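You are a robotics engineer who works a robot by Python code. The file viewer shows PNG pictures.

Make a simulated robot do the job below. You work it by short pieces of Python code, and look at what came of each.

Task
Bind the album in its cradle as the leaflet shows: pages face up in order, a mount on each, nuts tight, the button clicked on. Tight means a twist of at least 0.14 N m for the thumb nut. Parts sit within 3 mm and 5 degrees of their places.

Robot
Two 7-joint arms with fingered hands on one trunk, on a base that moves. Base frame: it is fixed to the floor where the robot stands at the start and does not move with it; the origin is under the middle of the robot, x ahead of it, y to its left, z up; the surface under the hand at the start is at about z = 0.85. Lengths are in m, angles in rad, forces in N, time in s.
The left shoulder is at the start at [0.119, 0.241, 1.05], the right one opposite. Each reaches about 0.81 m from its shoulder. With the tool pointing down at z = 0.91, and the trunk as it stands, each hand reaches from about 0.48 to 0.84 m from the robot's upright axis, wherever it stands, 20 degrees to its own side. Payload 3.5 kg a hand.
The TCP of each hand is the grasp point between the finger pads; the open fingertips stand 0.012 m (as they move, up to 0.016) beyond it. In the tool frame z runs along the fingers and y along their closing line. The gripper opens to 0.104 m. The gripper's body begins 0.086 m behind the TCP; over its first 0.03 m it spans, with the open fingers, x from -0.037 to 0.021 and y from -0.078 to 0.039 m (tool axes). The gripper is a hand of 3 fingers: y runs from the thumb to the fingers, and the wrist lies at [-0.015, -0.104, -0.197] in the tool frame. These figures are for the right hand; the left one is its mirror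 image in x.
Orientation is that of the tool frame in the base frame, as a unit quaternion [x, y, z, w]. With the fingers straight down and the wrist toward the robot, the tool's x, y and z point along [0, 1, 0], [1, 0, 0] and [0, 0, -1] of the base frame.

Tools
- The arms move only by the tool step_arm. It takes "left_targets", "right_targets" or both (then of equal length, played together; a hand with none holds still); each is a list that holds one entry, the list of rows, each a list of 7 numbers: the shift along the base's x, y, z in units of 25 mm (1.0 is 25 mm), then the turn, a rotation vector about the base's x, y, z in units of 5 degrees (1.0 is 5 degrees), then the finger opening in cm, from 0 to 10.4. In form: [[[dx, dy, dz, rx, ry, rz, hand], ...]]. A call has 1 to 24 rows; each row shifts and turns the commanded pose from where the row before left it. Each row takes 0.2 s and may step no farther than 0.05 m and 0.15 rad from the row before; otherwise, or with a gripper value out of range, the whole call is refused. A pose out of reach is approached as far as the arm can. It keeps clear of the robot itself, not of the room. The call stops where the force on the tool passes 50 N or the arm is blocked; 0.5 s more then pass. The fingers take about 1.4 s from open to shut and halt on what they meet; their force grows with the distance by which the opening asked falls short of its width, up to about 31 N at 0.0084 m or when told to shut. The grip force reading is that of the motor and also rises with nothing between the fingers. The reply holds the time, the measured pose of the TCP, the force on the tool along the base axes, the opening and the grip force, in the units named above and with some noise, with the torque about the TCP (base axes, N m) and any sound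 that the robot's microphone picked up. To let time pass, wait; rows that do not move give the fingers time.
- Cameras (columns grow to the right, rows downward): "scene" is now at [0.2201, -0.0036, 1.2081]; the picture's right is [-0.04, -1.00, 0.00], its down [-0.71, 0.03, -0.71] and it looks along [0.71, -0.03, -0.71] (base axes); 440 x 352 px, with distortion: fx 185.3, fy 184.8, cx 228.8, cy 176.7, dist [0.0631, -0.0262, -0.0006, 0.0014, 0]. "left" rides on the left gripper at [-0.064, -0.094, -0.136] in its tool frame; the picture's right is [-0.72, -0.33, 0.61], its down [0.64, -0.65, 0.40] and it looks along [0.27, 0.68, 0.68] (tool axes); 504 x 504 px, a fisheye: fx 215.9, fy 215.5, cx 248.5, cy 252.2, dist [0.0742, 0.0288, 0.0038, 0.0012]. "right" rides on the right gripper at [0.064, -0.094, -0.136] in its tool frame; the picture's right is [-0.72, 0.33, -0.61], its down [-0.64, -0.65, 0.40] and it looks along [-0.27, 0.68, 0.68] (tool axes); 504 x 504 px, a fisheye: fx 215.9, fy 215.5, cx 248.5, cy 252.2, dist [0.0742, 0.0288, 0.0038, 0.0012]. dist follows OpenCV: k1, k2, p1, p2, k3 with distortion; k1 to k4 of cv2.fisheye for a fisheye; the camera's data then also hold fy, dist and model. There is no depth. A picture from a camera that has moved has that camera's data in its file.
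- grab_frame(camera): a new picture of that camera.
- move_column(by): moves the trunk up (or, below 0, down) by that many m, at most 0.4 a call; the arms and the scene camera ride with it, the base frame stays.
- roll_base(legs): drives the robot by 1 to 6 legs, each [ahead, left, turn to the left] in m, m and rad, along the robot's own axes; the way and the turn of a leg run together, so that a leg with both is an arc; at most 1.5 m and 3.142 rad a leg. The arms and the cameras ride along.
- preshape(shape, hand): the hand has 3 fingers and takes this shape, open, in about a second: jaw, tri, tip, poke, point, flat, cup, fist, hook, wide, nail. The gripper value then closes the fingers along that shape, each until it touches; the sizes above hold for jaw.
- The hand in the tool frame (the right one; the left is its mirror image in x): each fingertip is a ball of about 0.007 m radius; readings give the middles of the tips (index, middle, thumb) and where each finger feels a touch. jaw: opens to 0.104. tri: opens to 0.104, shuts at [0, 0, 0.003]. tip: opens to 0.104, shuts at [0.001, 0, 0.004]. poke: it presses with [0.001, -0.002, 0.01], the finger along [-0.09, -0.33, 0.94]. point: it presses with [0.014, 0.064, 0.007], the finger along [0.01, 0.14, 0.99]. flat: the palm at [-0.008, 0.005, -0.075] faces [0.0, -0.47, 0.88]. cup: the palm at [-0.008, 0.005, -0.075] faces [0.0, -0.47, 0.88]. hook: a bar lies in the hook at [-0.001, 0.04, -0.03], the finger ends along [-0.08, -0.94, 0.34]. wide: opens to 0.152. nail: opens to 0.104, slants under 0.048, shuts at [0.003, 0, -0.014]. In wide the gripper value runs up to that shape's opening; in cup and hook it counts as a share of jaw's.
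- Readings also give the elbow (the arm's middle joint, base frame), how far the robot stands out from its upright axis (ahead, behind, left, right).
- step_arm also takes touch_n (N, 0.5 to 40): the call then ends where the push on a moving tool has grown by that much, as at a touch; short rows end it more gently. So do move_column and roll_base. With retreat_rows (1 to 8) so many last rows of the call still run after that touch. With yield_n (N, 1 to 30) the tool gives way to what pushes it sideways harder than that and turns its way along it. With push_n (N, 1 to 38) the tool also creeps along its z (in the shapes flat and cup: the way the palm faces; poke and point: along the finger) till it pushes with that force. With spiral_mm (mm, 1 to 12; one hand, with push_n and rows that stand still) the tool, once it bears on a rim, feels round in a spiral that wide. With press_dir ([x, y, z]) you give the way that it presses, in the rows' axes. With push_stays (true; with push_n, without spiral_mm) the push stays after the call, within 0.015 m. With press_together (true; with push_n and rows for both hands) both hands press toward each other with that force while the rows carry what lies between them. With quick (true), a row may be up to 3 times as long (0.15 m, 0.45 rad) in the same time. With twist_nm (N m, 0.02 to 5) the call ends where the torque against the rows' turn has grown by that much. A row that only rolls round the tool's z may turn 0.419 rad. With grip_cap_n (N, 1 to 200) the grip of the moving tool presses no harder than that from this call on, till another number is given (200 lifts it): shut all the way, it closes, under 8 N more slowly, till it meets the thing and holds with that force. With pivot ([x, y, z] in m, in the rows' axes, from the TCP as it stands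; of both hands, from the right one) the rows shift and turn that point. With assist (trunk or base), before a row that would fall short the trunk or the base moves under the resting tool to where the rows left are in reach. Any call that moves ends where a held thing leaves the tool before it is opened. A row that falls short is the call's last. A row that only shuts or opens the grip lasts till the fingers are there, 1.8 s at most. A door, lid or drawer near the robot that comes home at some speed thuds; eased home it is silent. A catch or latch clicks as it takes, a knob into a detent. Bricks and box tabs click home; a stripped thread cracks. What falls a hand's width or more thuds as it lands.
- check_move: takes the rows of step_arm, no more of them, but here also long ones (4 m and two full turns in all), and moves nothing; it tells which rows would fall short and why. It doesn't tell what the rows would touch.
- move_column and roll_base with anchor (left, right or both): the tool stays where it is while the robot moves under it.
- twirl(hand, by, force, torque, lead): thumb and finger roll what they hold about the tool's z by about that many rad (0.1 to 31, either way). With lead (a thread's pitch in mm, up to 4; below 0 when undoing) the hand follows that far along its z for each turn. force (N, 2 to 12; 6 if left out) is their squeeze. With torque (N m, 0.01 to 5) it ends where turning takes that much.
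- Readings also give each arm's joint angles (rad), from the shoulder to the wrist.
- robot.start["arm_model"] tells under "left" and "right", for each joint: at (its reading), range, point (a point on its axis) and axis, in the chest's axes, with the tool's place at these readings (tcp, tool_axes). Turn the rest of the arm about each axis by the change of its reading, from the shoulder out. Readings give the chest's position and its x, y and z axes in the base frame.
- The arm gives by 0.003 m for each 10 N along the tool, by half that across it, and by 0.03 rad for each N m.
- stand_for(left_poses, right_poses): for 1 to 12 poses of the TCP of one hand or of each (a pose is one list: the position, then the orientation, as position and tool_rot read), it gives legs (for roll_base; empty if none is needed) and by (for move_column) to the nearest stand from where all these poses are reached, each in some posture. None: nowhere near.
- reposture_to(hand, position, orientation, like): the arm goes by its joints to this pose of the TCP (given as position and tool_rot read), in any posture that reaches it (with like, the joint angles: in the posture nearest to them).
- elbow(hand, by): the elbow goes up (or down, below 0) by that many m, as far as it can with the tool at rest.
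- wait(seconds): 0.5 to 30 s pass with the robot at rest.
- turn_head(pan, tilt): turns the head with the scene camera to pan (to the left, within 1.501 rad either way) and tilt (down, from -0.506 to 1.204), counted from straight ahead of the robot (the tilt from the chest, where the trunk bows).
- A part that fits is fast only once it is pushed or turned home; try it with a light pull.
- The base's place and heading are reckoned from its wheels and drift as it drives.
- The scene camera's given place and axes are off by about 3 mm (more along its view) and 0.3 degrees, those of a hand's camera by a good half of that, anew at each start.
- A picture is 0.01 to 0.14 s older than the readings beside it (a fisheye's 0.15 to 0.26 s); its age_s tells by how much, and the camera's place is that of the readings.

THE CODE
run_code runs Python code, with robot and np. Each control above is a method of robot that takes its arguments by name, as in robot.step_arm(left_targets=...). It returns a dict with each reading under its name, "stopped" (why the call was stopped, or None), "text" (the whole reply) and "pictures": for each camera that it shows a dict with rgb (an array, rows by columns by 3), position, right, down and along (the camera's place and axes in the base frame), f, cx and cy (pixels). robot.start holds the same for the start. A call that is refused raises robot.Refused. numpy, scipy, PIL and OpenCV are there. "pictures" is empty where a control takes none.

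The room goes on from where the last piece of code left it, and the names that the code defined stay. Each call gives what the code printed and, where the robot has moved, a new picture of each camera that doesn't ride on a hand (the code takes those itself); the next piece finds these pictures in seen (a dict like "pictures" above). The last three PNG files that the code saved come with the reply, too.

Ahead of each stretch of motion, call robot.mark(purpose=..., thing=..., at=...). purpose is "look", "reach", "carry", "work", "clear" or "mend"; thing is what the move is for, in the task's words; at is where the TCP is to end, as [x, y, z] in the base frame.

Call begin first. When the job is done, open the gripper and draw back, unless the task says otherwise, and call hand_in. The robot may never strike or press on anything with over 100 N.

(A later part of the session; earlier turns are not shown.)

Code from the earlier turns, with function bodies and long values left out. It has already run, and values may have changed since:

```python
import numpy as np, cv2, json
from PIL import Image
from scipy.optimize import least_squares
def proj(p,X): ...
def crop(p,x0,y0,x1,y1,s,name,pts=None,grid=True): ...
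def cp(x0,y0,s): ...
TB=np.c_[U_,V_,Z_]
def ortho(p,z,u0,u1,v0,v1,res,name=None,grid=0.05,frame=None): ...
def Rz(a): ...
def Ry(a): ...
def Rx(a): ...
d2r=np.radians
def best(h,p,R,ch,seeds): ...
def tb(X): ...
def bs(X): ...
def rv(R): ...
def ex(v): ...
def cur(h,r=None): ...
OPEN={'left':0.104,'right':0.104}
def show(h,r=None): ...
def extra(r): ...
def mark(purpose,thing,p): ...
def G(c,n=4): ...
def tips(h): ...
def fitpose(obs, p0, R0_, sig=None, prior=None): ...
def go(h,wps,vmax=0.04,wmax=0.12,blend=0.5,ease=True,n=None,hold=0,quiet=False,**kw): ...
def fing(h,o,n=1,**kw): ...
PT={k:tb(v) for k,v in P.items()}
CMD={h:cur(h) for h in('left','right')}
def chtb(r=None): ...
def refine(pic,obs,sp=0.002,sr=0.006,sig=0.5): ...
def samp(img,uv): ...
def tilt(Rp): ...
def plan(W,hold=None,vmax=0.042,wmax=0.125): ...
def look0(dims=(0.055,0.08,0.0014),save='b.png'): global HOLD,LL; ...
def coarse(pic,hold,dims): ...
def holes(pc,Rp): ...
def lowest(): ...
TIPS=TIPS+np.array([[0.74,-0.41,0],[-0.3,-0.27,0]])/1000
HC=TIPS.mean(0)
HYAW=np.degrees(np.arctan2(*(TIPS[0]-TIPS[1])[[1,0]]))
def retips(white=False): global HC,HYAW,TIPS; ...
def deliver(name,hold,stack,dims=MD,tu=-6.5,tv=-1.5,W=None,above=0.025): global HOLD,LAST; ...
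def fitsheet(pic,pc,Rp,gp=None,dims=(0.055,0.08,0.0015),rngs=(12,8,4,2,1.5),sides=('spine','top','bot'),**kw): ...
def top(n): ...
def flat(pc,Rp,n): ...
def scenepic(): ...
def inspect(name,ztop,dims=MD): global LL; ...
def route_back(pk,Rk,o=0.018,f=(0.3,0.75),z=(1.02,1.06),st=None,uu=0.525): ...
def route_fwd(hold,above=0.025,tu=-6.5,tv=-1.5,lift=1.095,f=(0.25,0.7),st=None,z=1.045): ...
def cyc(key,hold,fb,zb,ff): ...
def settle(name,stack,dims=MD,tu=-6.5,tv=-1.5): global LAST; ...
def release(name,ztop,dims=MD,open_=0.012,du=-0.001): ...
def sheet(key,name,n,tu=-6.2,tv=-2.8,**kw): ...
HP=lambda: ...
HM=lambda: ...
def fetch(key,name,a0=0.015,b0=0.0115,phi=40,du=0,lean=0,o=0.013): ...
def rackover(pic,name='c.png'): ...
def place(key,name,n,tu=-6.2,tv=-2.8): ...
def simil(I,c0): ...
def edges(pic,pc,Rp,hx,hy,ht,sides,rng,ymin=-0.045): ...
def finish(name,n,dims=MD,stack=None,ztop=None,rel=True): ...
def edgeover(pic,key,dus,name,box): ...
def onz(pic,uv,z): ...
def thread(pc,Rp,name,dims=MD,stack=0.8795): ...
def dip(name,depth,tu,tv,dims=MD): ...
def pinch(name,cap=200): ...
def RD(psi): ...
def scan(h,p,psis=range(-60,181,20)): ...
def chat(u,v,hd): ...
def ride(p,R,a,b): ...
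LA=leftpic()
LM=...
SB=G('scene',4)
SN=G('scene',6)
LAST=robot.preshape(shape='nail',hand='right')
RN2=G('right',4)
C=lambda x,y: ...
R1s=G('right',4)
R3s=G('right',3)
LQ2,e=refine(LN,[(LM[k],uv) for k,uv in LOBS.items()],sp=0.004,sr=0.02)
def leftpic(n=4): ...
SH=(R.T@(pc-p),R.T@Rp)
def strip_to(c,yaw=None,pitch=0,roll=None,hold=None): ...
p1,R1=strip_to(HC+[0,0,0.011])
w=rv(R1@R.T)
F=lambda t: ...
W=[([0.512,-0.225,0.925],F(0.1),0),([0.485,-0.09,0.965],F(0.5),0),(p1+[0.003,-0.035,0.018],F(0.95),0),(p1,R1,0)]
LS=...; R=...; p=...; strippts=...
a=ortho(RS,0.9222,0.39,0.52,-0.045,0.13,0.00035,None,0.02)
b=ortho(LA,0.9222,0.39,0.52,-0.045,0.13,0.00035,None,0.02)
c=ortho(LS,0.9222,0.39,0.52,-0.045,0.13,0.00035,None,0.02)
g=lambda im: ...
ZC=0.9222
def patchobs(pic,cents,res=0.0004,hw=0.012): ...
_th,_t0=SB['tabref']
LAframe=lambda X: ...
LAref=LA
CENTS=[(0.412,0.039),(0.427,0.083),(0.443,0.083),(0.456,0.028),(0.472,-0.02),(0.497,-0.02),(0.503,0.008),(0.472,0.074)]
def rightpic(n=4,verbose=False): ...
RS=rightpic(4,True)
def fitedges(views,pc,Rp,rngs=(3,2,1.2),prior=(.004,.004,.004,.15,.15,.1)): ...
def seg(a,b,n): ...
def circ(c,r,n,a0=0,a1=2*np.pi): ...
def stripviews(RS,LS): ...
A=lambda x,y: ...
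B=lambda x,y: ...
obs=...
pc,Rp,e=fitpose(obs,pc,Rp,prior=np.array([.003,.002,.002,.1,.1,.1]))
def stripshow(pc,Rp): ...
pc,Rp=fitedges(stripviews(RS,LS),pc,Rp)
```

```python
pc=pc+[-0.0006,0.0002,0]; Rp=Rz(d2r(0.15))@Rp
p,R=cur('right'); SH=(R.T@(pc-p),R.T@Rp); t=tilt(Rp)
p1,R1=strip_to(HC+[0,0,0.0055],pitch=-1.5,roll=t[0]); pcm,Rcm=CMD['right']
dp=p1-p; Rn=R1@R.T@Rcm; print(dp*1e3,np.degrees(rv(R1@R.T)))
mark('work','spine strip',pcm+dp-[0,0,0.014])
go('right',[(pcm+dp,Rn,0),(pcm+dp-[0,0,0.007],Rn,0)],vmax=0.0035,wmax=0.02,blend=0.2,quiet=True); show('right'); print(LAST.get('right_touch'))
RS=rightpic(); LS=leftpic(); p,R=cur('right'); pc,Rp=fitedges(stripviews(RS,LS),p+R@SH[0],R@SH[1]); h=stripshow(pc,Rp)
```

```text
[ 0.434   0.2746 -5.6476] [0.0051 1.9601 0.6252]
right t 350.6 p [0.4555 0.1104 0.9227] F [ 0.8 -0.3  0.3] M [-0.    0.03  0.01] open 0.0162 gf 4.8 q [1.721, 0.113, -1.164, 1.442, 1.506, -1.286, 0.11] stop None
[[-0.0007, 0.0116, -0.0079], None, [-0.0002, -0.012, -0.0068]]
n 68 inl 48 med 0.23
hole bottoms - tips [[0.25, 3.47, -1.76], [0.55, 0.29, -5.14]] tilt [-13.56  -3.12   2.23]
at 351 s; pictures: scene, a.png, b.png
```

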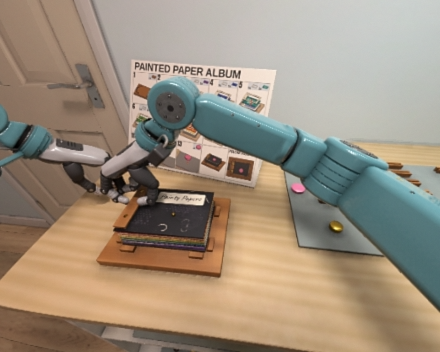

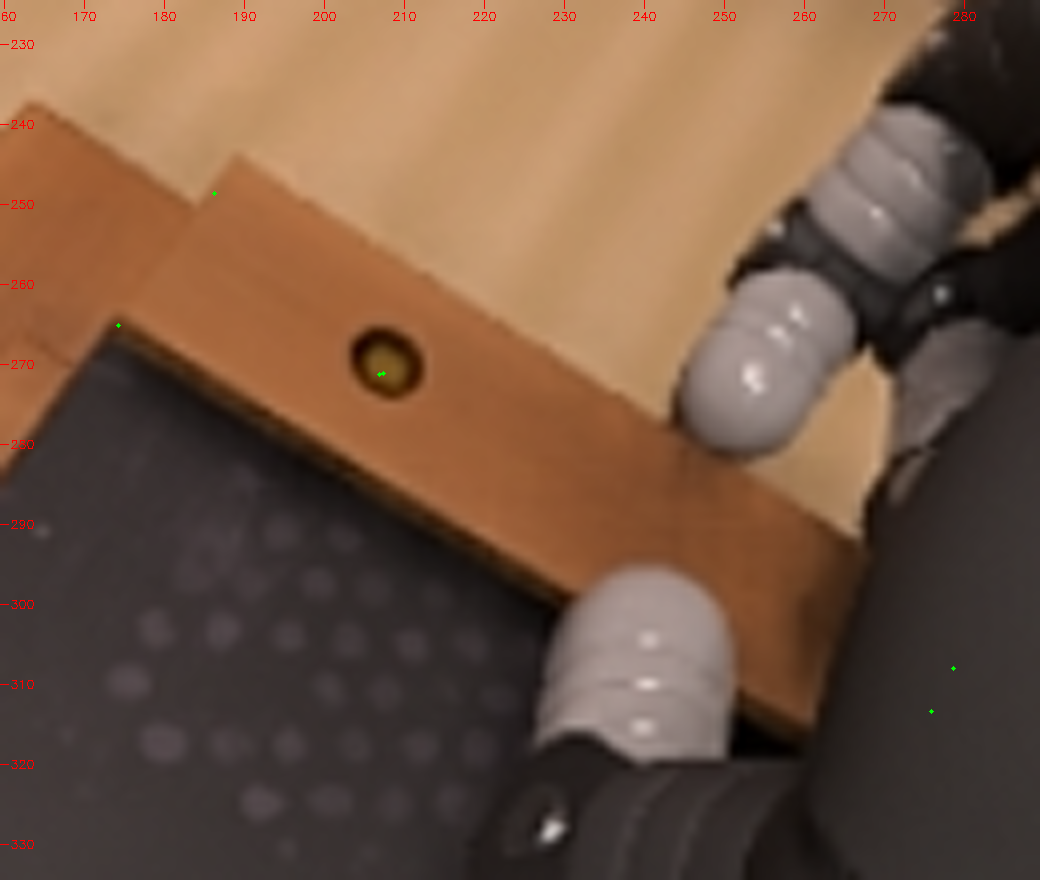

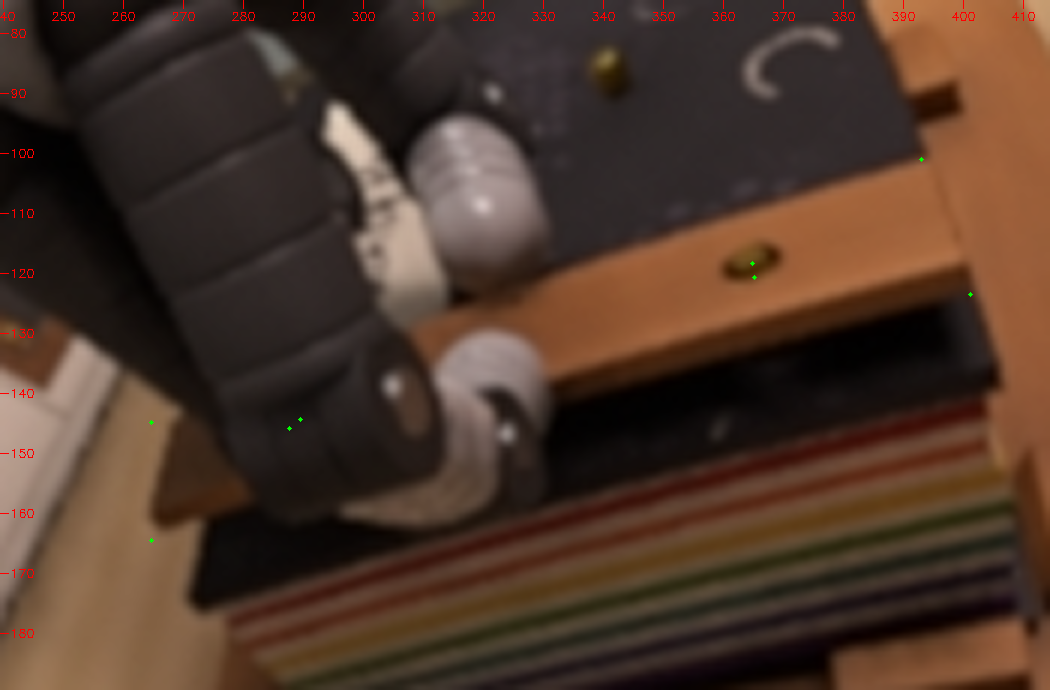

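```python
p,R=CMD['right']
go('right',[(p-[0,0,0.0095],R,0)],vmax=0.002,ease=False,quiet=True,touch_n=1.5); extra(LAST); show('right'); print(LAST.get('right_touch'))
RS=rightpic(); LS=leftpic(); p,R=cur('right'); h=stripshow(p+R@SH[0],R@SH[1])
```

```text
> right_touch: [[-0.0013, 0.0123, -0.0081], -, [-0.0014, -0.0099, -0.0073]]
  > right joints allow a turn about the tool's z of: [2.094, -1.047]
  > stopped in row 4 (right hand): the force on the tool changed by as much as was asked; the commanded pose now lies on the row's line, as far along as the tool got
right t 352.0 p [0.4563 0.1102 0.9195] F [-0.6 -0.5 -0.2] M [0.01 0.01 0.02] open 0.0162 gf 4.6 q [1.714, 0.115, -1.168, 1.445, 1.499, -1.281, 0.108] stop stopped in row 4 (right hand): the force on the tool changed by as much as was asked; the commanded pose now lies on the row's line, as far along as the tool got
[[-0.0013, 0.0123, -0.0081], None, [-0.0014, -0.0099, -0.0073]]
hole bottoms - tips [[0.8, -0.22, -8.13], [0.96, -0.1, -9.75]] tilt [-1.08 -1.45 -0.02]
at 352 s; pictures: scene, a.png, b.png
```

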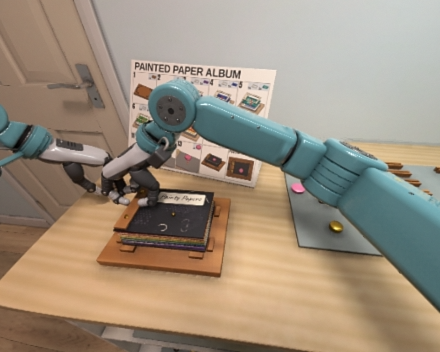

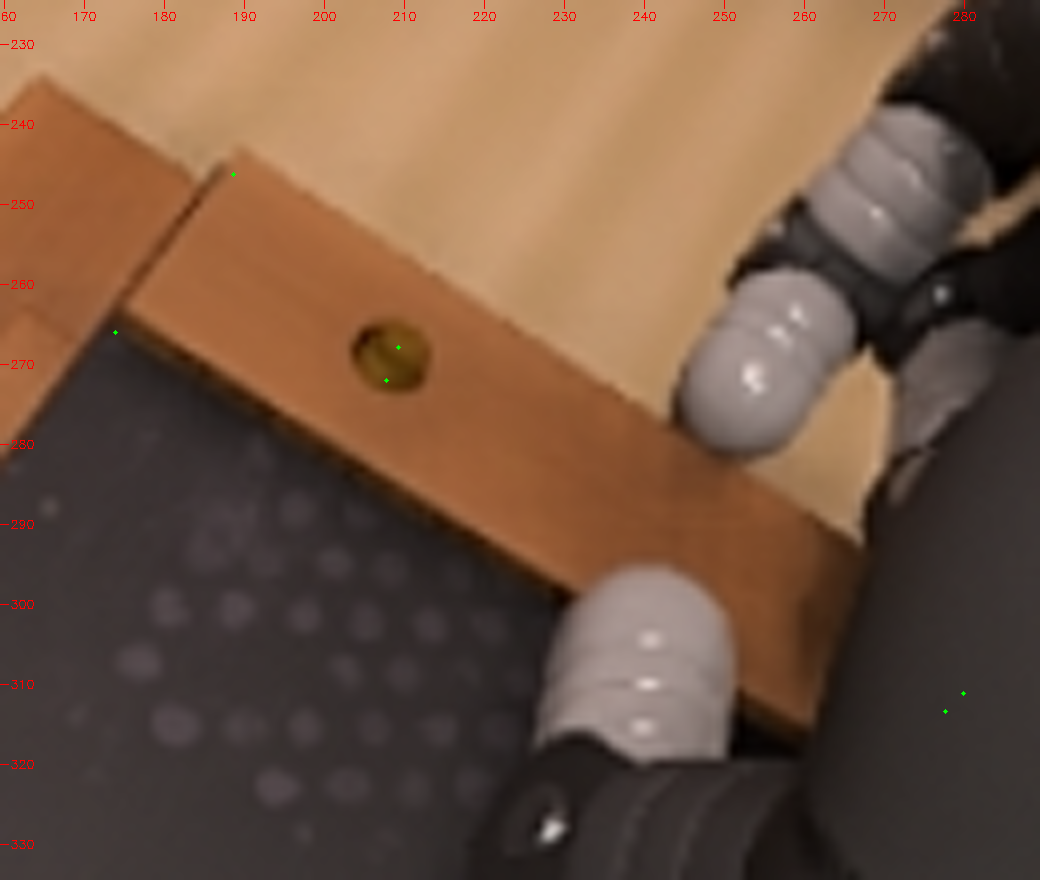

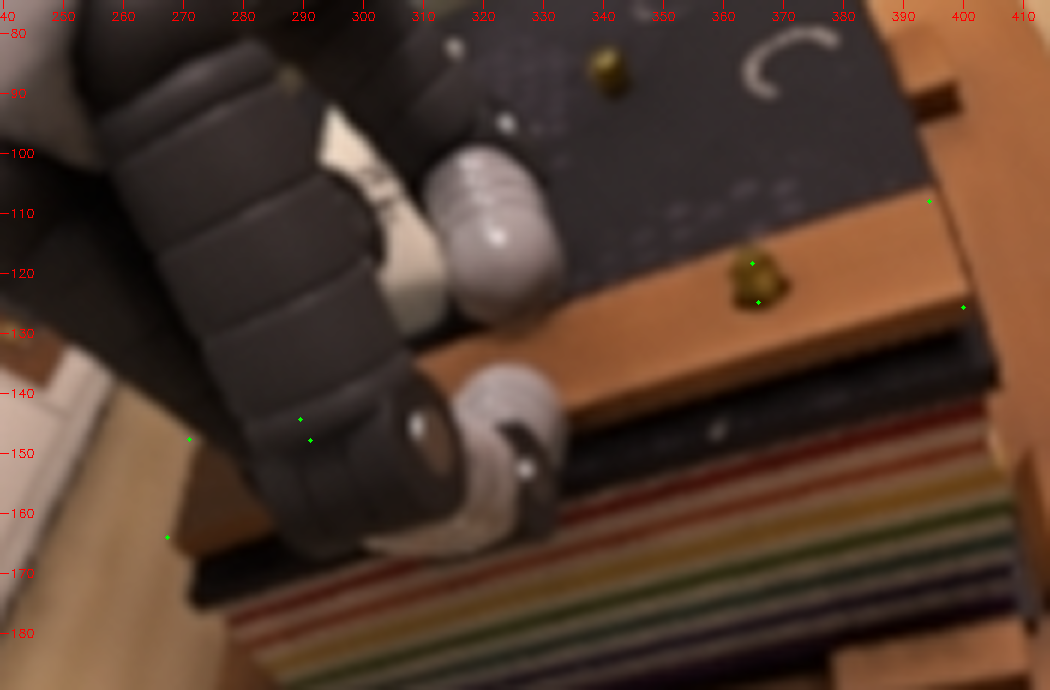

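```python
ch=chtb()
for nm,p,ps in [('nutB',(0.4904,-0.3087,0.87),(30,55,80)),('nutA',(0.5626,-0.3627,0.87),(-25,-10,5)),('far',(0.486,0.108,0.94),(0,30,55,80)),('near',(0.422,0.108,0.94),(0,30,55,80))]:
    for psi in ps:
        b=best('right',np.array(p),RD(psi),ch,[np.array(LAST['right_joint angles'])]); print(nm,psi,b[0],round(-b[1],2),np.round(b[2],2))
p,R=CMD['right']
go('right',[(p+[-0.0005,0,-0.0025],R,0)],n=2,ease=False,quiet=True); show('right')
mark('clear','spine strip',p+[0,-0.01,0.03])
fing('right',0.029,1,quiet=True); show('right'); print(LAST.get('right_touch'))
p,R=CMD['right']; ph=np.array([0.4904,-0.3087,0.935]); Rh=RD(55); w=rv(Rh@R.T); F=lambda t: ex(t*w)@R
W=[(p+[0.002,0,0.028],R,0.032),([0.47,-0.05,0.975],F(0.4),0.05),([0.487,-0.26,0.96],F(0.92),0.07),(ph,Rh,0.08)]
if plan(W,None,0.045,0.13):
    mark('reach','thumb nut',(0.4904,-0.3087,0.871))
    go('right',W,vmax=0.045,wmax=0.13,quiet=True); show('right')
    LAST=robot.preshape(shape='tip',hand='right'); OPEN['right']=0.104; print(LAST['right_fingertips'])
    LS=leftpic(); crop(LS,255,90,415,200,7,'b.png',proj(LS,bs(np.vstack([strippts(HC-[0,0,0.01],np.eye(3)),TIPS]))))
    RN=G('right',4); crop(RN,130,230,330,430,5,'a.png',proj(RN,bs(np.array([PT['nutA'],PT['nutB']]))))
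```

```text
nutB 30 True -0.02 [ 1.47  1.63 -1.09  2.51  1.27 -1.13  0.77]
nutB 55 False 0.07 [ 1.36  1.71 -1.03  2.44  1.56 -0.91  0.15]
nutB 80 False 0.25 [ 1.29  1.63 -0.95  2.26  1.93 -1.01 -0.51]
nutA -25 False 0.12 [ 1.66  1.39 -1.29  2.39  0.97 -1.76  1.68]
nutA -10 False 0.1 [ 1.54  1.5  -1.17  2.41  0.98 -1.54  1.4 ]
nutA 5 False 0.12 [ 1.46  1.6  -1.11  2.39  1.06 -1.29  1.11]
far 0 False 0.23 [ 2.18 -0.17 -1.63  1.38  1.29 -1.7   1.83]
far 30 False 0.42 [ 2.06  0.02 -1.51  1.58  1.15 -1.51  1.38]
far 55 False 0.52 [ 1.95  0.12 -1.4   1.61  1.18 -1.34  0.89]
far 80 False 0.55 [ 1.86  0.15 -1.28  1.52  1.37 -1.24  0.31]
near 0 False 0.17 [ 2.28 -0.23 -1.65  1.5   1.42 -1.72  2.01]
near 30 False 0.35 [ 2.15 -0.05 -1.54  1.71  1.22 -1.55  1.58]
near 55 False 0.48 [ 2.01  0.08 -1.43  1.77  1.18 -1.39  1.11]
near 80 False 0.54 [ 1.9   0.13 -1.33  1.72  1.32 -1.25  0.55]
right t 352.7 p [0.4558 0.1102 0.9193] F [ 1.3 -0.6  4.3] M [-0.03  0.03  0.03] open 0.0163 gf 5.2 q [1.712, 0.117, -1.168, 1.449, 1.497, -1.279, 0.11] stop None
right t 354.3 p [0.4558 0.1102 0.9193] F [ 0.1 -0.3 -0.2] M [ 0.01 -0.01  0.02] open 0.0292 gf 0.0 q [1.712, 0.115, -1.166, 1.447, 1.499, -1.281, 0.11] stop None
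None
12 rows {'hand-leaf': (0.145, 8), 'hand-rack': (0.945, 1), 'hand-table': (0.037, 12)} 
 arm {'leaf': (0.199, 0), 'rack': (1.0, 0), 'table': (0.165, 0)}
every row is in reach
right fingertips at the last pose, as now bent (base frame): [[0.548, -0.165, 0.946], [0.549, -0.193, 0.982], [0.531, -0.207, 0.948]]
right t 357.1 p [ 0.4898 -0.31    0.9355] F [ 0.2 -0.   0.3] M [-0.02 -0.04  0.  ] open 0.0782 gf 0.0 q [1.47, 1.676, -0.855, 2.395, 1.763, -1.119, 0.141] stop None
[[0.0, 0.0559, 0.0032], [-0.0086, -0.0032, -0.0461], [-0.0005, -0.0603, 0.0012]]
at 359 s; pictures: scene, b.png, a.png
```

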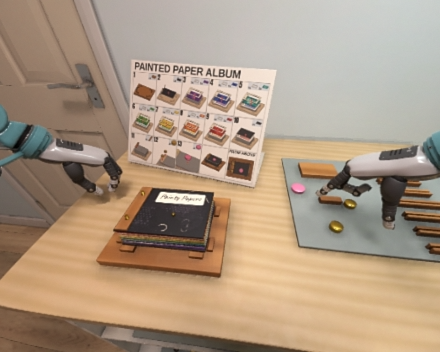

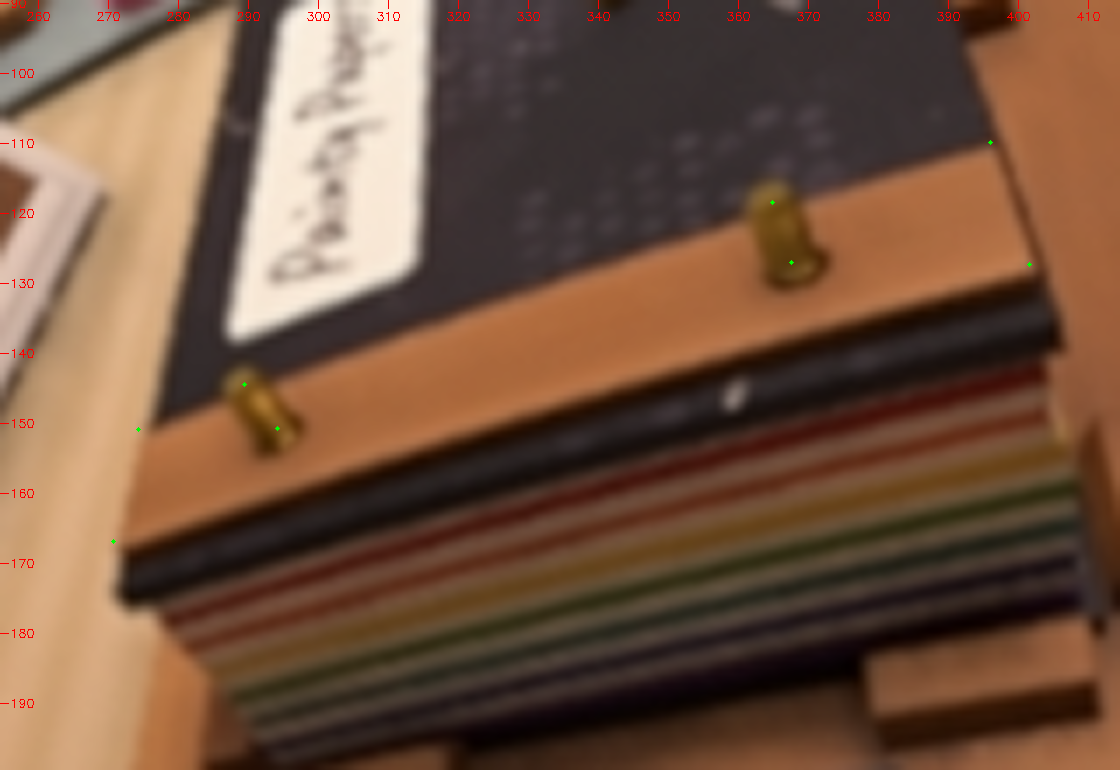

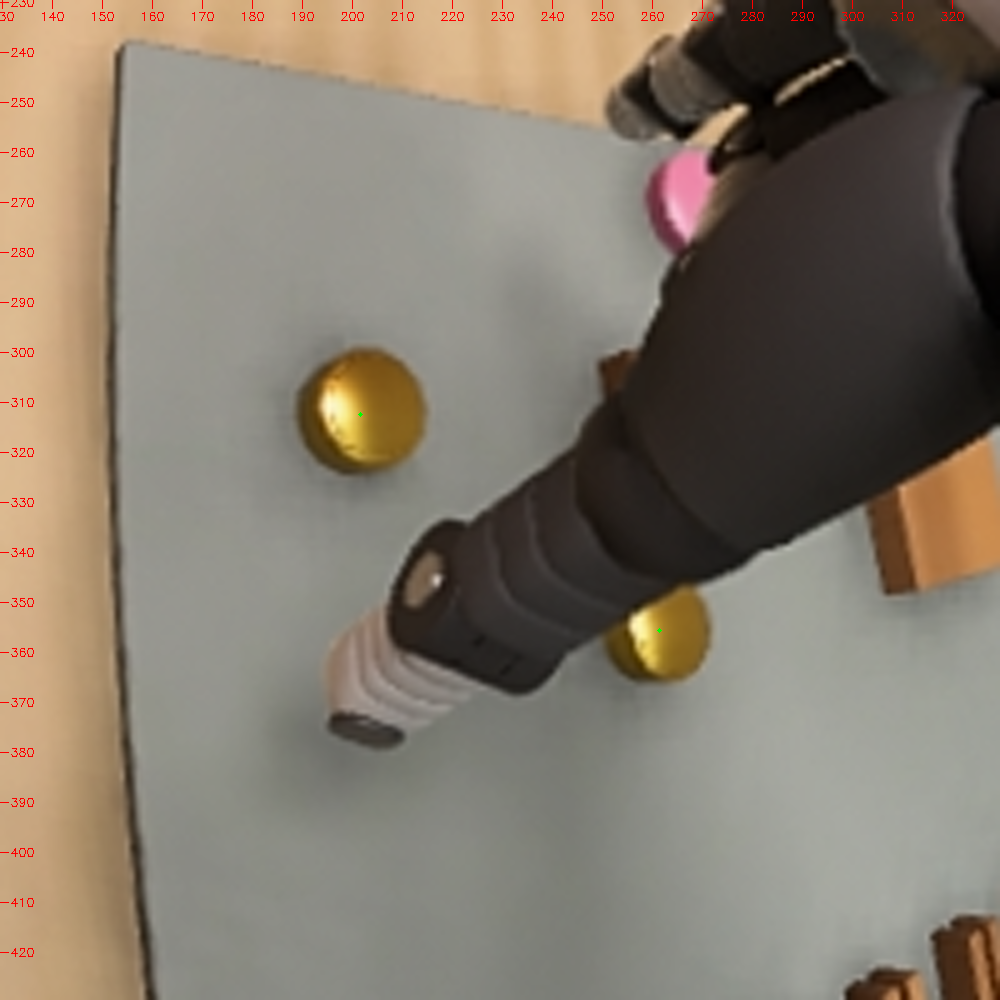

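```python
def outline(pic,c_uv,rpx,kind='gold',n=48,excl=None):
    a=np.linspace(0,2*np.pi,n,endpoint=False); D=np.c_[np.cos(a),np.sin(a)]; d=np.arange(rpx*0.35,rpx*1.7,0.2)
    I=samp(pic['rgbf'],np.array(c_uv)+d[None,:,None]*D[:,None]); I=np.maximum(I,0)
    s=(I[...,0]-I[...,2])/(I.sum(-1)+30) if kind=='gold' else (I[...,0]-I[...,1])/(I.sum(-1)+30)
    out=[]
    for i in range(n):
        bg=s[i,-4:].mean(); thr=0.10 if kind=='gold' else 0.05
        if bg>thr*0.6 or I[i,-4:].mean()<55: continue
        j=np.where(s[i]>thr+bg*0.5)[0]
        if len(j)==0 or j[-1]>=len(d)-6: continue
        j=j[-1]; g=np.linalg.norm(I[i,4:]-I[i,:-4],axis=1); lo=max(j-10,0); k=lo+np.argmax(g[lo:j+5]); out.append(np.array(c_uv)+d[k+2]*D[i])
    return np.array(out)
def cylhull(pic,c,r,h,Rc=np.eye(3)):
    a=np.linspace(0,2*np.pi,60,endpoint=False); X=np.vstack([np.c_[r*np.cos(a),r*np.sin(a),0*a+z] for z in(0,h)])@Rc.T+c
    return cv2.convexHull(proj(pic,bs(X)).astype(np.float32))
def hulld(H,pts): return np.array([-cv2.pointPolygonTest(H,(float(x),float(y)),True) for x,y in pts])
V=[]
for pic in (RN,RN2,R1s,R3s,SN):
    c=proj(pic,bs(PT['nutB'][None]))[0]; rpx=np.linalg.norm(proj(pic,bs((PT['nutB']+0.014*(TB.T@pic['right']))[None]))[0]-c)
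    o=outline(pic,c,rpx); V.append((pic,o)); print(len(o),rpx)
def res(x): return np.concatenate([hulld(cylhull(p,x[:3],x[3],x[4]),o) for p,o in V])
s=least_squares(res,[0.4904,-0.3087,0.859,0.013,0.015],x_scale=1e-3,diff_step=None,loss='soft_l1',f_scale=0.4,jac=lambda x: np.array([(res(x+1e-4*e)-res(x-1e-4*e))/2e-4 for e in np.eye(5)]).T); print(s.x,np.median(np.abs(s.fun)))
NUT=s.x
crop(R3s,125,305,200,380,12,'a.png',cylhull(R3s,NUT[:3],NUT[3],NUT[4])[::3,0]); crop(RN,175,285,230,340,16,'b.png',cylhull(RN,NUT[:3],NUT[3],NUT[4])[::3,0])
```

```text
48 13.179179069257193
48 13.492153996152757
48 19.563341221056746
48 21.0657633479832
48 6.72079650472216
[ 0.4921 -0.3088  0.859   0.0128  0.0104] 0.4065083109813544
at 359 s; pictures: a.png, b.png
```

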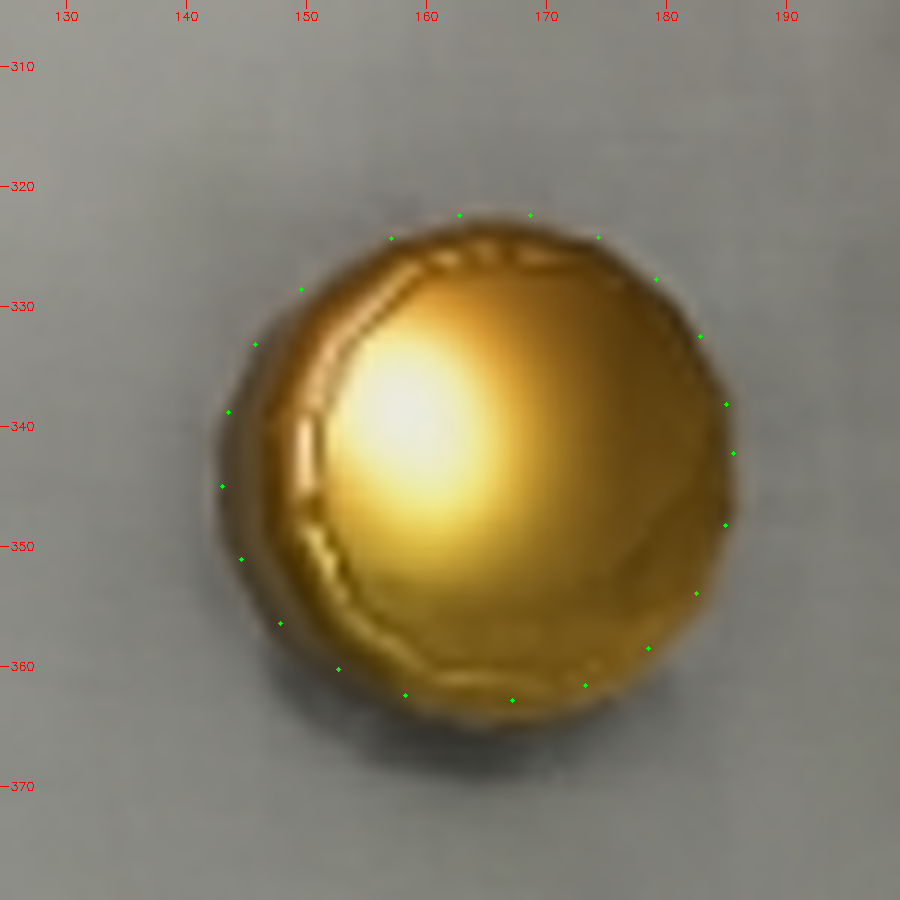

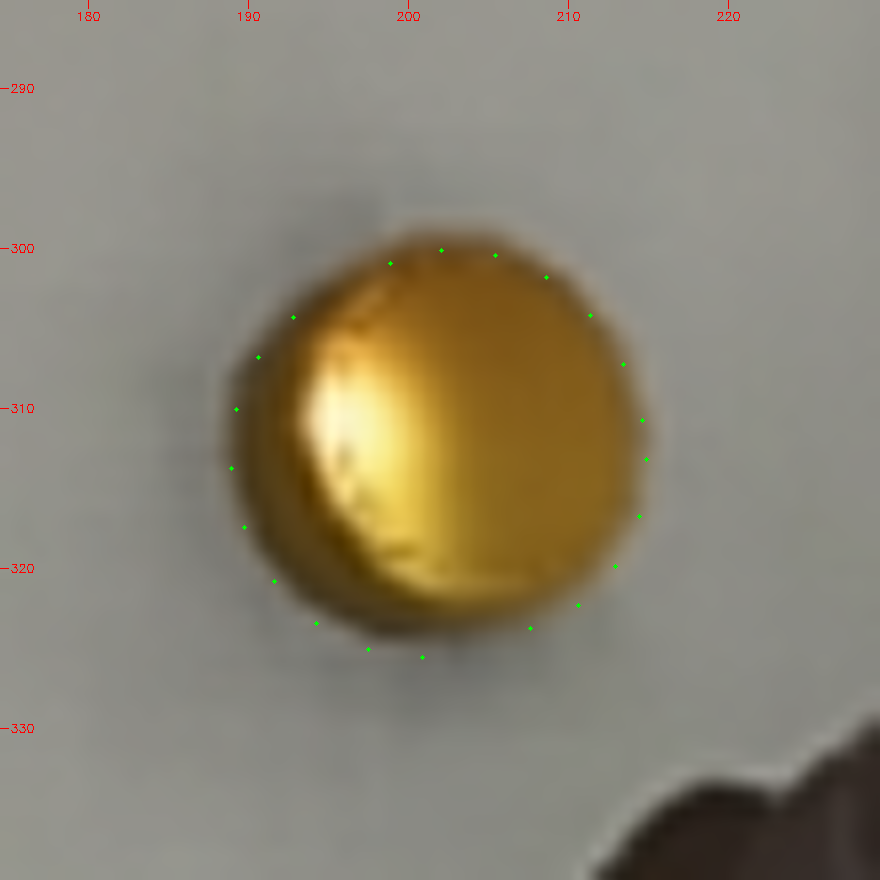

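```python
def fitcyl(views,c0,r=0.0128,h=0.0105,freez=False,Rc=np.eye(3)):
    n=3 if freez else 2; c0=np.array(c0,float)
    def res(x): return np.concatenate([hulld(cylhull(p,c0+np.r_[x,np.zeros(3-n)],r,h,Rc),o) for p,o in views])
    s=least_squares(res,np.zeros(n),x_scale=1e-3,loss='soft_l1',f_scale=0.4,jac=lambda x: np.array([(res(x+1e-4*e)-res(x-1e-4*e))/2e-4 for e in np.eye(n)]).T)
    return c0+np.r_[s.x,np.zeros(3-n)],round(float(np.median(np.abs(s.fun))),2),len(s.fun)
def seecyl(pic,c0,r=0.0128,h=0.0105,kind='gold'):
    m=np.array(c0)+[0,0,h/2]; c=proj(pic,bs(m[None]))[0]; rpx=np.linalg.norm(proj(pic,bs((m+(r+0.001)*(TB.T@pic['right']))[None]))[0]-c); return outline(pic,c,rpx,kind)
cB,md,n=fitcyl([V[0]],NUT[:3]); print(cB,md,n)
Rn=RD(65); pn=np.r_[cB[:2],0.878]-Rn@[0.0005,-0.001,0]
go('right',[(pn+[0,0,0.02],Rn,0.04),(pn,Rn,0.036)],vmax=0.018,wmax=0.08,quiet=True); show('right'); print(LAST['right_fingertips'],tips('right'))
RN3=G('right',4); o=seecyl(RN3,cB); cB2,md,n=fitcyl([(RN3,o)],cB); p,R=cur('right'); print(cB2,md,n,'in tool',R.T@(cB2-p))
crop(RN3,180,240,300,350,8,'a.png',np.vstack([cylhull(RN3,cB2,0.0128,0.0105)[::3,0],proj(RN3,bs(tips('right')))]))
```

```text
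[ 0.4921 -0.3079  0.859 ] 0.13 48
right t 360.0 p [ 0.4922 -0.3072  0.8785] F [-0.4  0.5  0.6] M [0.01 0.01 0.02] open 0.042 gf 1.3 q [1.351, 1.681, -0.991, 2.36, 1.749, -0.944, -0.134] stop None
[[-0.0006, 0.0267, 0.0041], [-0.0095, -0.0044, -0.0475], [0.0001, -0.0288, 0.0031]] [[ 0.504  -0.2832  0.8745]
 [ 0.499  -0.3154  0.926 ]
 [ 0.48   -0.3333  0.8753]]
[ 0.4915 -0.3083  0.859 ] 0.2 36 in tool [ 0.0001 -0.0013  0.0195]
at 360 s; pictures: scene, a.png
```

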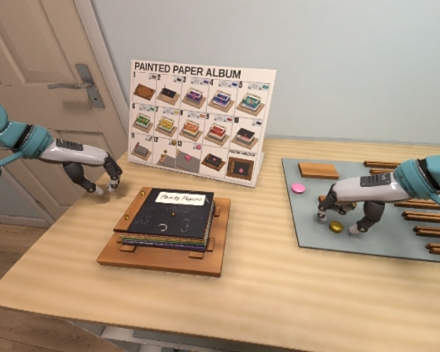

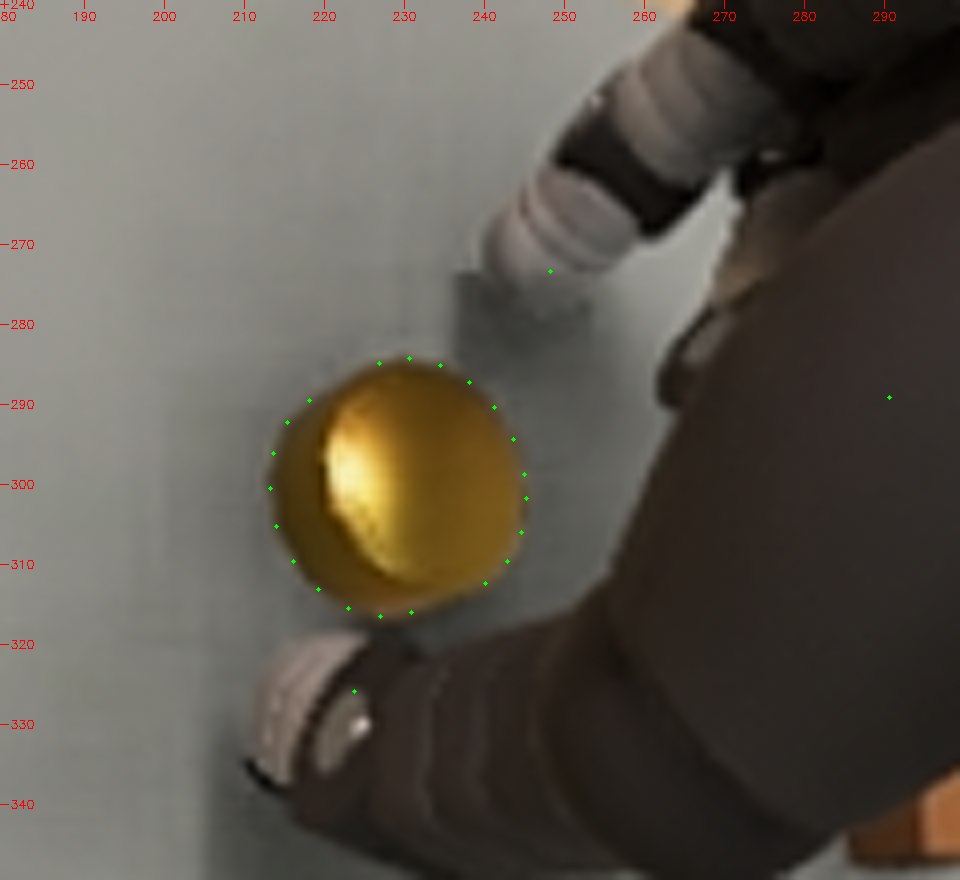

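```python
p,R=CMD['right']
go('right',[(p-[0,0,0.0065],R,0.033)],n=2,ease=False,quiet=True); show('right')
fing('right',0.033,3,quiet=True,push_n=2); show('right'); print(LAST.get('right_touch'),LAST['right_fingertips'])
if LAST.get('right_touch') is None: fing('right',0.033,2,quiet=True,push_n=2); show('right'); print(LAST.get('right_touch'))
fing('right',0.0,1,quiet=True,push_n=1,grip_cap_n=14); show('right'); print(LAST.get('right_touch'),LAST['right_fingertips'])
Q=G('right',3); crop(Q,180,240,300,350,8,'a.png')
```

```text
right t 360.9 p [ 0.4928 -0.3073  0.8722] F [0.3 0.8 1. ] M [ 0.01 -0.    0.  ] open 0.033 gf 0.0 q [1.337, 1.679, -1.004, 2.363, 1.728, -0.925, -0.131] stop None
right t 361.6 p [ 0.4919 -0.3073  0.8707] F [-0.3  0.8  2.6] M [-0.02  0.03  0.04] open 0.0347 gf 0.1 q [1.335, 1.679, -1.005, 2.363, 1.726, -0.922, -0.131] stop None
[[0.0024, 0.0252, 0.0122], None, [0.0041, -0.0283, 0.0124]] [[-0.0008, 0.0226, 0.004], [-0.0089, -0.0038, -0.047], [0.0005, -0.0254, 0.0023]]
right t 362.3 p [ 0.4915 -0.3076  0.871 ] F [-0.7 -1.3  3.8] M [-0.03  0.04 -0.01] open 0.0245 gf 0.1 q [1.335, 1.679, -1.004, 2.363, 1.726, -0.925, -0.131] stop None
[[0.0021, 0.0178, 0.0088], None, [0.0027, -0.0227, 0.011]] [[-0.0003, 0.0197, 0.0036], [-0.0089, -0.0038, -0.047], [0.0, -0.0206, 0.003]]
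at 362 s; pictures: scene, a.png
```

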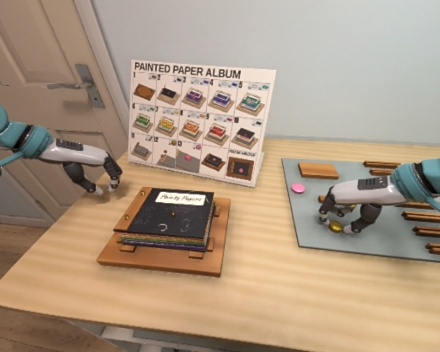

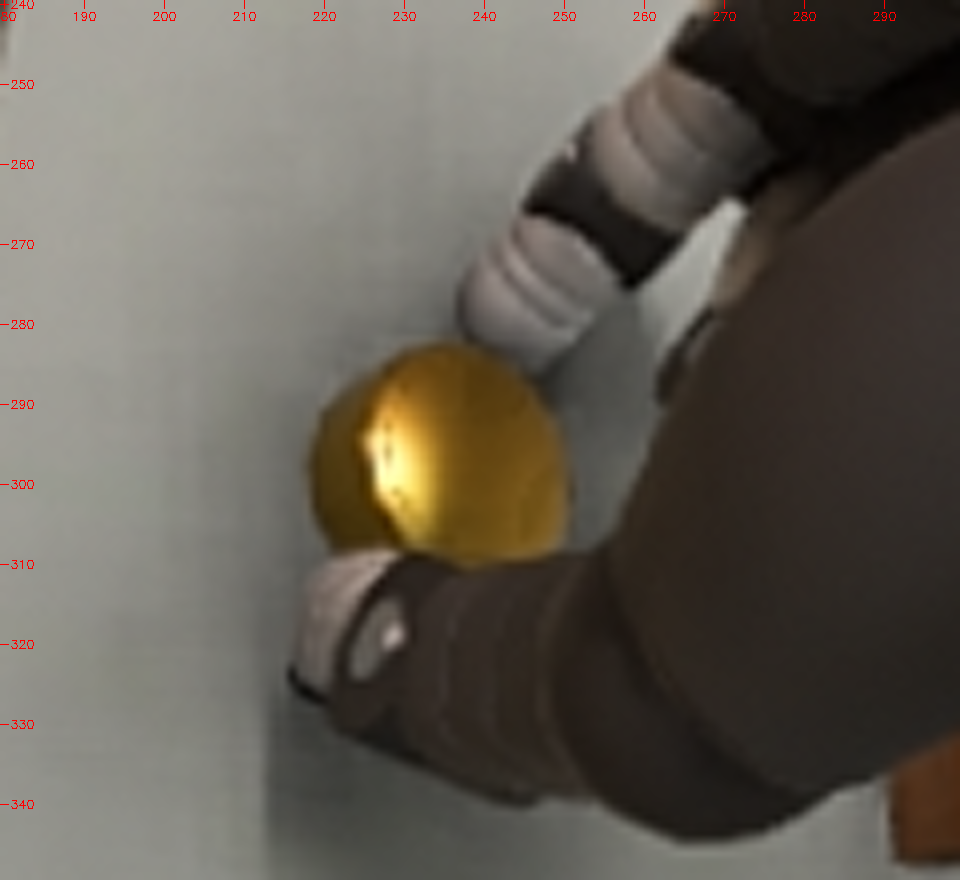

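```python
fing('right',0.0,2,quiet=True); show('right'); print(LAST.get('right_touch'),LAST['right_fingertips'])
if LAST['right_finger_force']>6:
    CMD['right']=(cur('right')[0],CMD['right'][1]); p,R=CMD['right']
    mark('carry','thumb nut',(0.486,0.108,0.945))
    go('right',[(p+[0,0,0.022],R,0)],vmax=0.009,quiet=True); extra(LAST); show('right'); print(LAST['right_fingertips'])
Q=G('right',3); p,R=cur('right'); crop(Q,180,240,300,350,8,'a.png',cylhull(Q,p+R@[0,-0.0005,0.012],0.0128,0.0105)[::3,0])
S=G('scene',3); crop(S,300,180,380,250,12,'b.png'); crop(G('left',3),290,20,360,80,12,'c.png')
```

```text
right t 363.2 p [ 0.4914 -0.3074  0.8706] F [-0.4 -0.1  2.2] M [ 0.01  0.01 -0.01] open 0.0213 gf 14.2 q [1.335, 1.681, -1.005, 2.363, 1.728, -0.922, -0.133] stop None
[[0.0003, 0.0134, 0.0027], None, [0.0007, -0.0125, 0.0021]] [[0.0001, 0.0163, 0.0028], [-0.0087, -0.0043, -0.0522], [0.0003, -0.0172, 0.0026]]
  > right_touch: [[-0.0002, 0.0121, 0.0035], -, [0.0004, -0.0124, 0.0027]]
  > right joints allow a turn about the tool's z of: [0.349, -3.316]
right t 364.5 p [ 0.493  -0.3068  0.8932] F [-0.2  1.5 -0.1] M [-0.02 -0.03  0.  ] open 0.0212 gf 14.7 q [1.37, 1.674, -0.949, 2.354, 1.782, -0.991, -0.124] stop None
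[[0.0001, 0.0163, 0.0028], [-0.0083, -0.0037, -0.0577], [0.0003, -0.0172, 0.0026]]
at 365 s; pictures: scene, a.png, b.png, c.png
```

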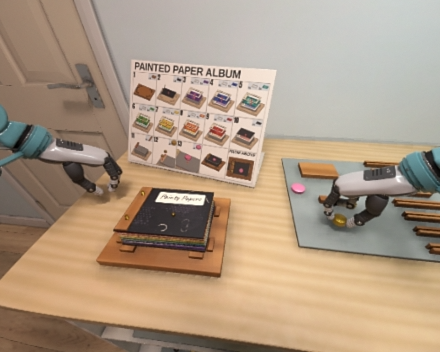

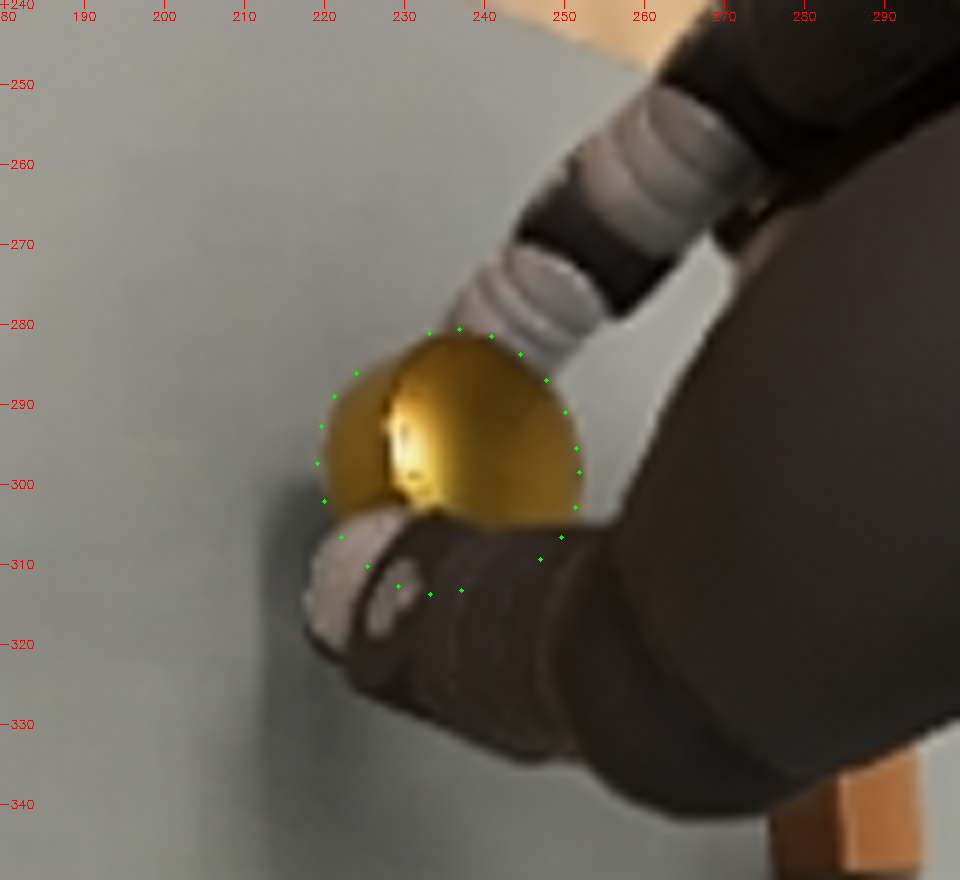

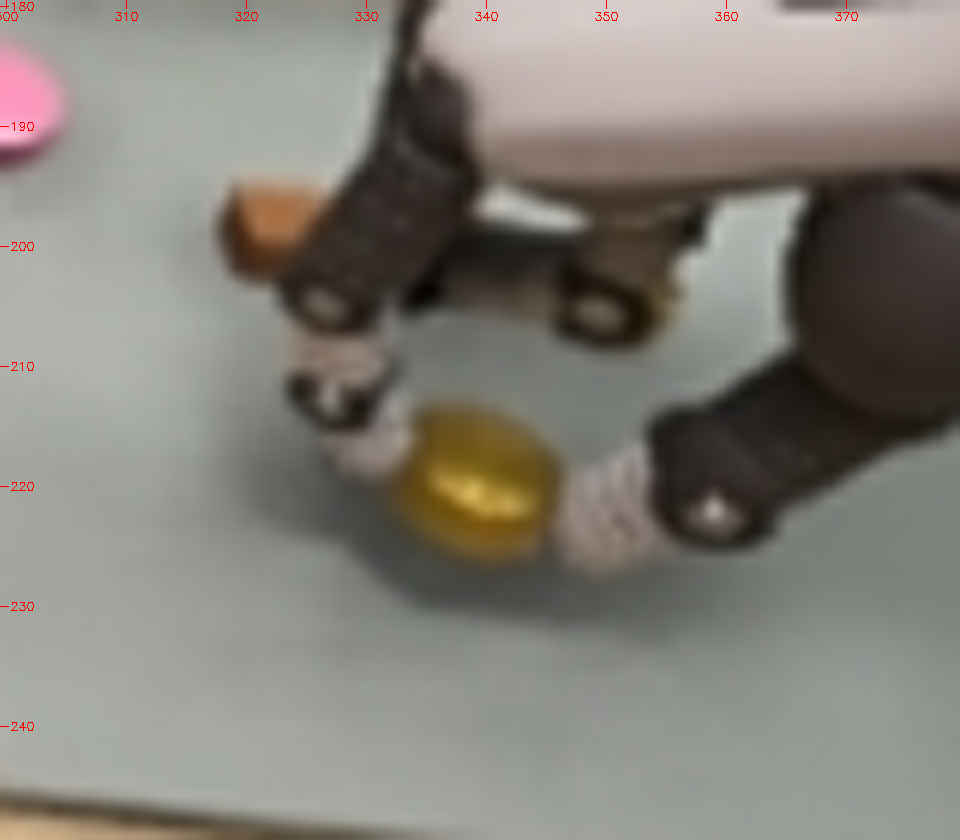

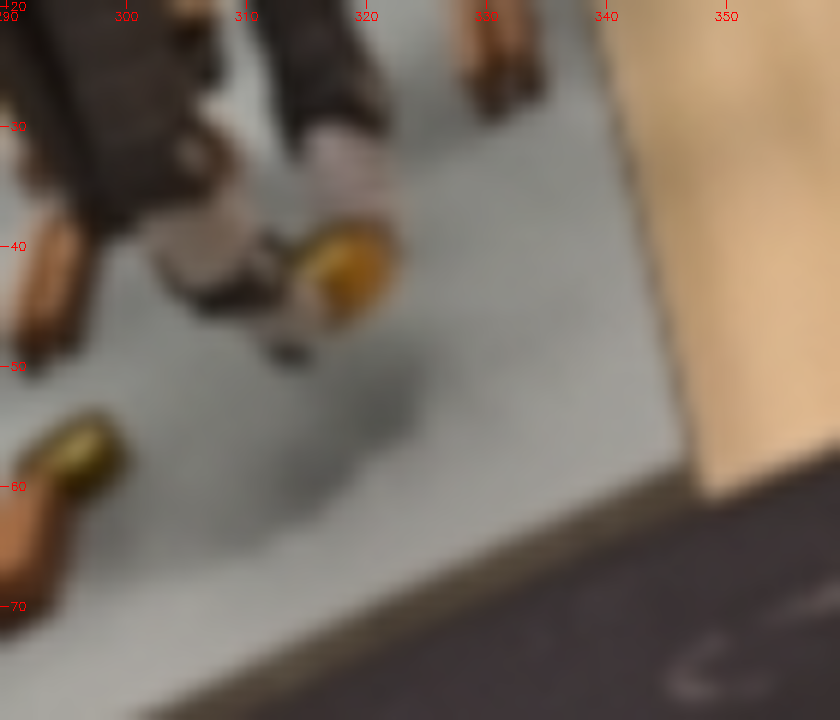

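```python
NH=np.array([0,-0.0005,0.0116])
def nut_to(post,psi=55,above=0.006,via=None):
    R1=RD(psi); p1=TIPS[post]+[0,0,above]-R1@NH
    p,R=CMD['right']; w=rv(R1@R.T); F=lambda t: ex(t*w)@R
    W=[(p+[-0.005,0.03,0.045],F(0.1),0),([0.5*p[0]+0.5*p1[0],-0.09,0.978],F(0.55),0),(p1+[0,-0.03,0.018],F(0.97),0),(p1,R1,0)]
    if not plan(W,None,0.04,0.12): return False
    mark('carry','thumb nut',p1-[0,0,above])
    go('right',W,vmax=0.04,wmax=0.12,quiet=True); extra(LAST); show('right'); return not LAST['stopped']
def nutshow(post,c=None):
    global RS,LS
    RS=rightpic(4,True); LS=leftpic(); p,R=cur('right'); c=p+R@NH if c is None else c
    crop(RS,170,240,300,360,8,'a.png',np.vstack([cylhull(RS,c,0.0128,0.0105)[::3,0],proj(RS,bs(TIPS))]))
    x,y=proj(LS,bs(TIPS[post][None]))[0].astype(int)
    crop(LS,x-45,y-50,x+45,y+30,12,'b.png',np.vstack([cylhull(LS,c,0.0128,0.0105)[::3,0],proj(LS,bs(TIPS))]))
    S=G('scene',4); x,y=proj(S,bs(TIPS[post][None]))[0].astype(int); crop(S,x-30,y-30,x+30,y+20,16,'c.png',np.vstack([cylhull(S,c,0.0128,0.0105)[::3,0],proj(S,bs(TIPS))]))
if nut_to(0): nutshow(0)
```

```text
13 rows {'hand-leaf': (0.137, 4), 'hand-rack': (0.945, 1), 'hand-table': (0.011, 1)} 
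 arm {'leaf': (0.227, 13), 'rack': (1.0, 0), 'table': (0.175, 4)}
every row is in reach
right fingertips at the last pose, as now bent (base frame): [[0.446, 0.233, 0.948], [0.447, 0.213, 1.009], [0.434, 0.203, 0.948]]
  > right_touch: [[0.0, 0.0116, 0.0024], -, [0.0008, -0.0124, 0.0021]]
  > right joints allow a turn about the tool's z of: [1.396, -1.571]
right t 367.5 p [0.4876 0.1093 0.9509] F [ 0.   0.5 -0.9] M [ 0.01 -0.03 -0.02] open 0.0212 gf 14.4 q [1.845, 0.077, -1.223, 1.588, 1.082, -1.48, 0.806] stop None
[([0.412, 0.039], 0.88, np.float64(0.3), np.float64(3.1)), ([0.427, 0.083], 0.96, np.float64(-0.0), np.float64(2.3)), ([0.443, 0.083], 0.96, np.float64(-0.3), np.float64(2.3)), ([0.456, 0.028], 0.58, np.float64(-0.9), np.float64(3.2)), ([0.472, -0.02], 0.9, np.float64(-0.6), np.float64(4.2)), ([0.497, -0.02], 0.92, np.float64(-1.5), np.float64(4.1)), ([0.503, 0.008], 0.86, np.float64(-1.6), np.float64(3.2)), ([0.472, 0.074], 0.96, np.float64(-0.7), np.float64(2.3))]
[[-0.2, 0.1], [0.0, 0.1], [0.0, 0.1], [0.4, -0.1], [-0.3, 0.3], [0.1, -0.0], [0.1, -0.4], [-0.1, -0.1]] [-0.2745 -2.5523  2.9393]
at 368 s; pictures: scene, a.png, b.png, c.png
```

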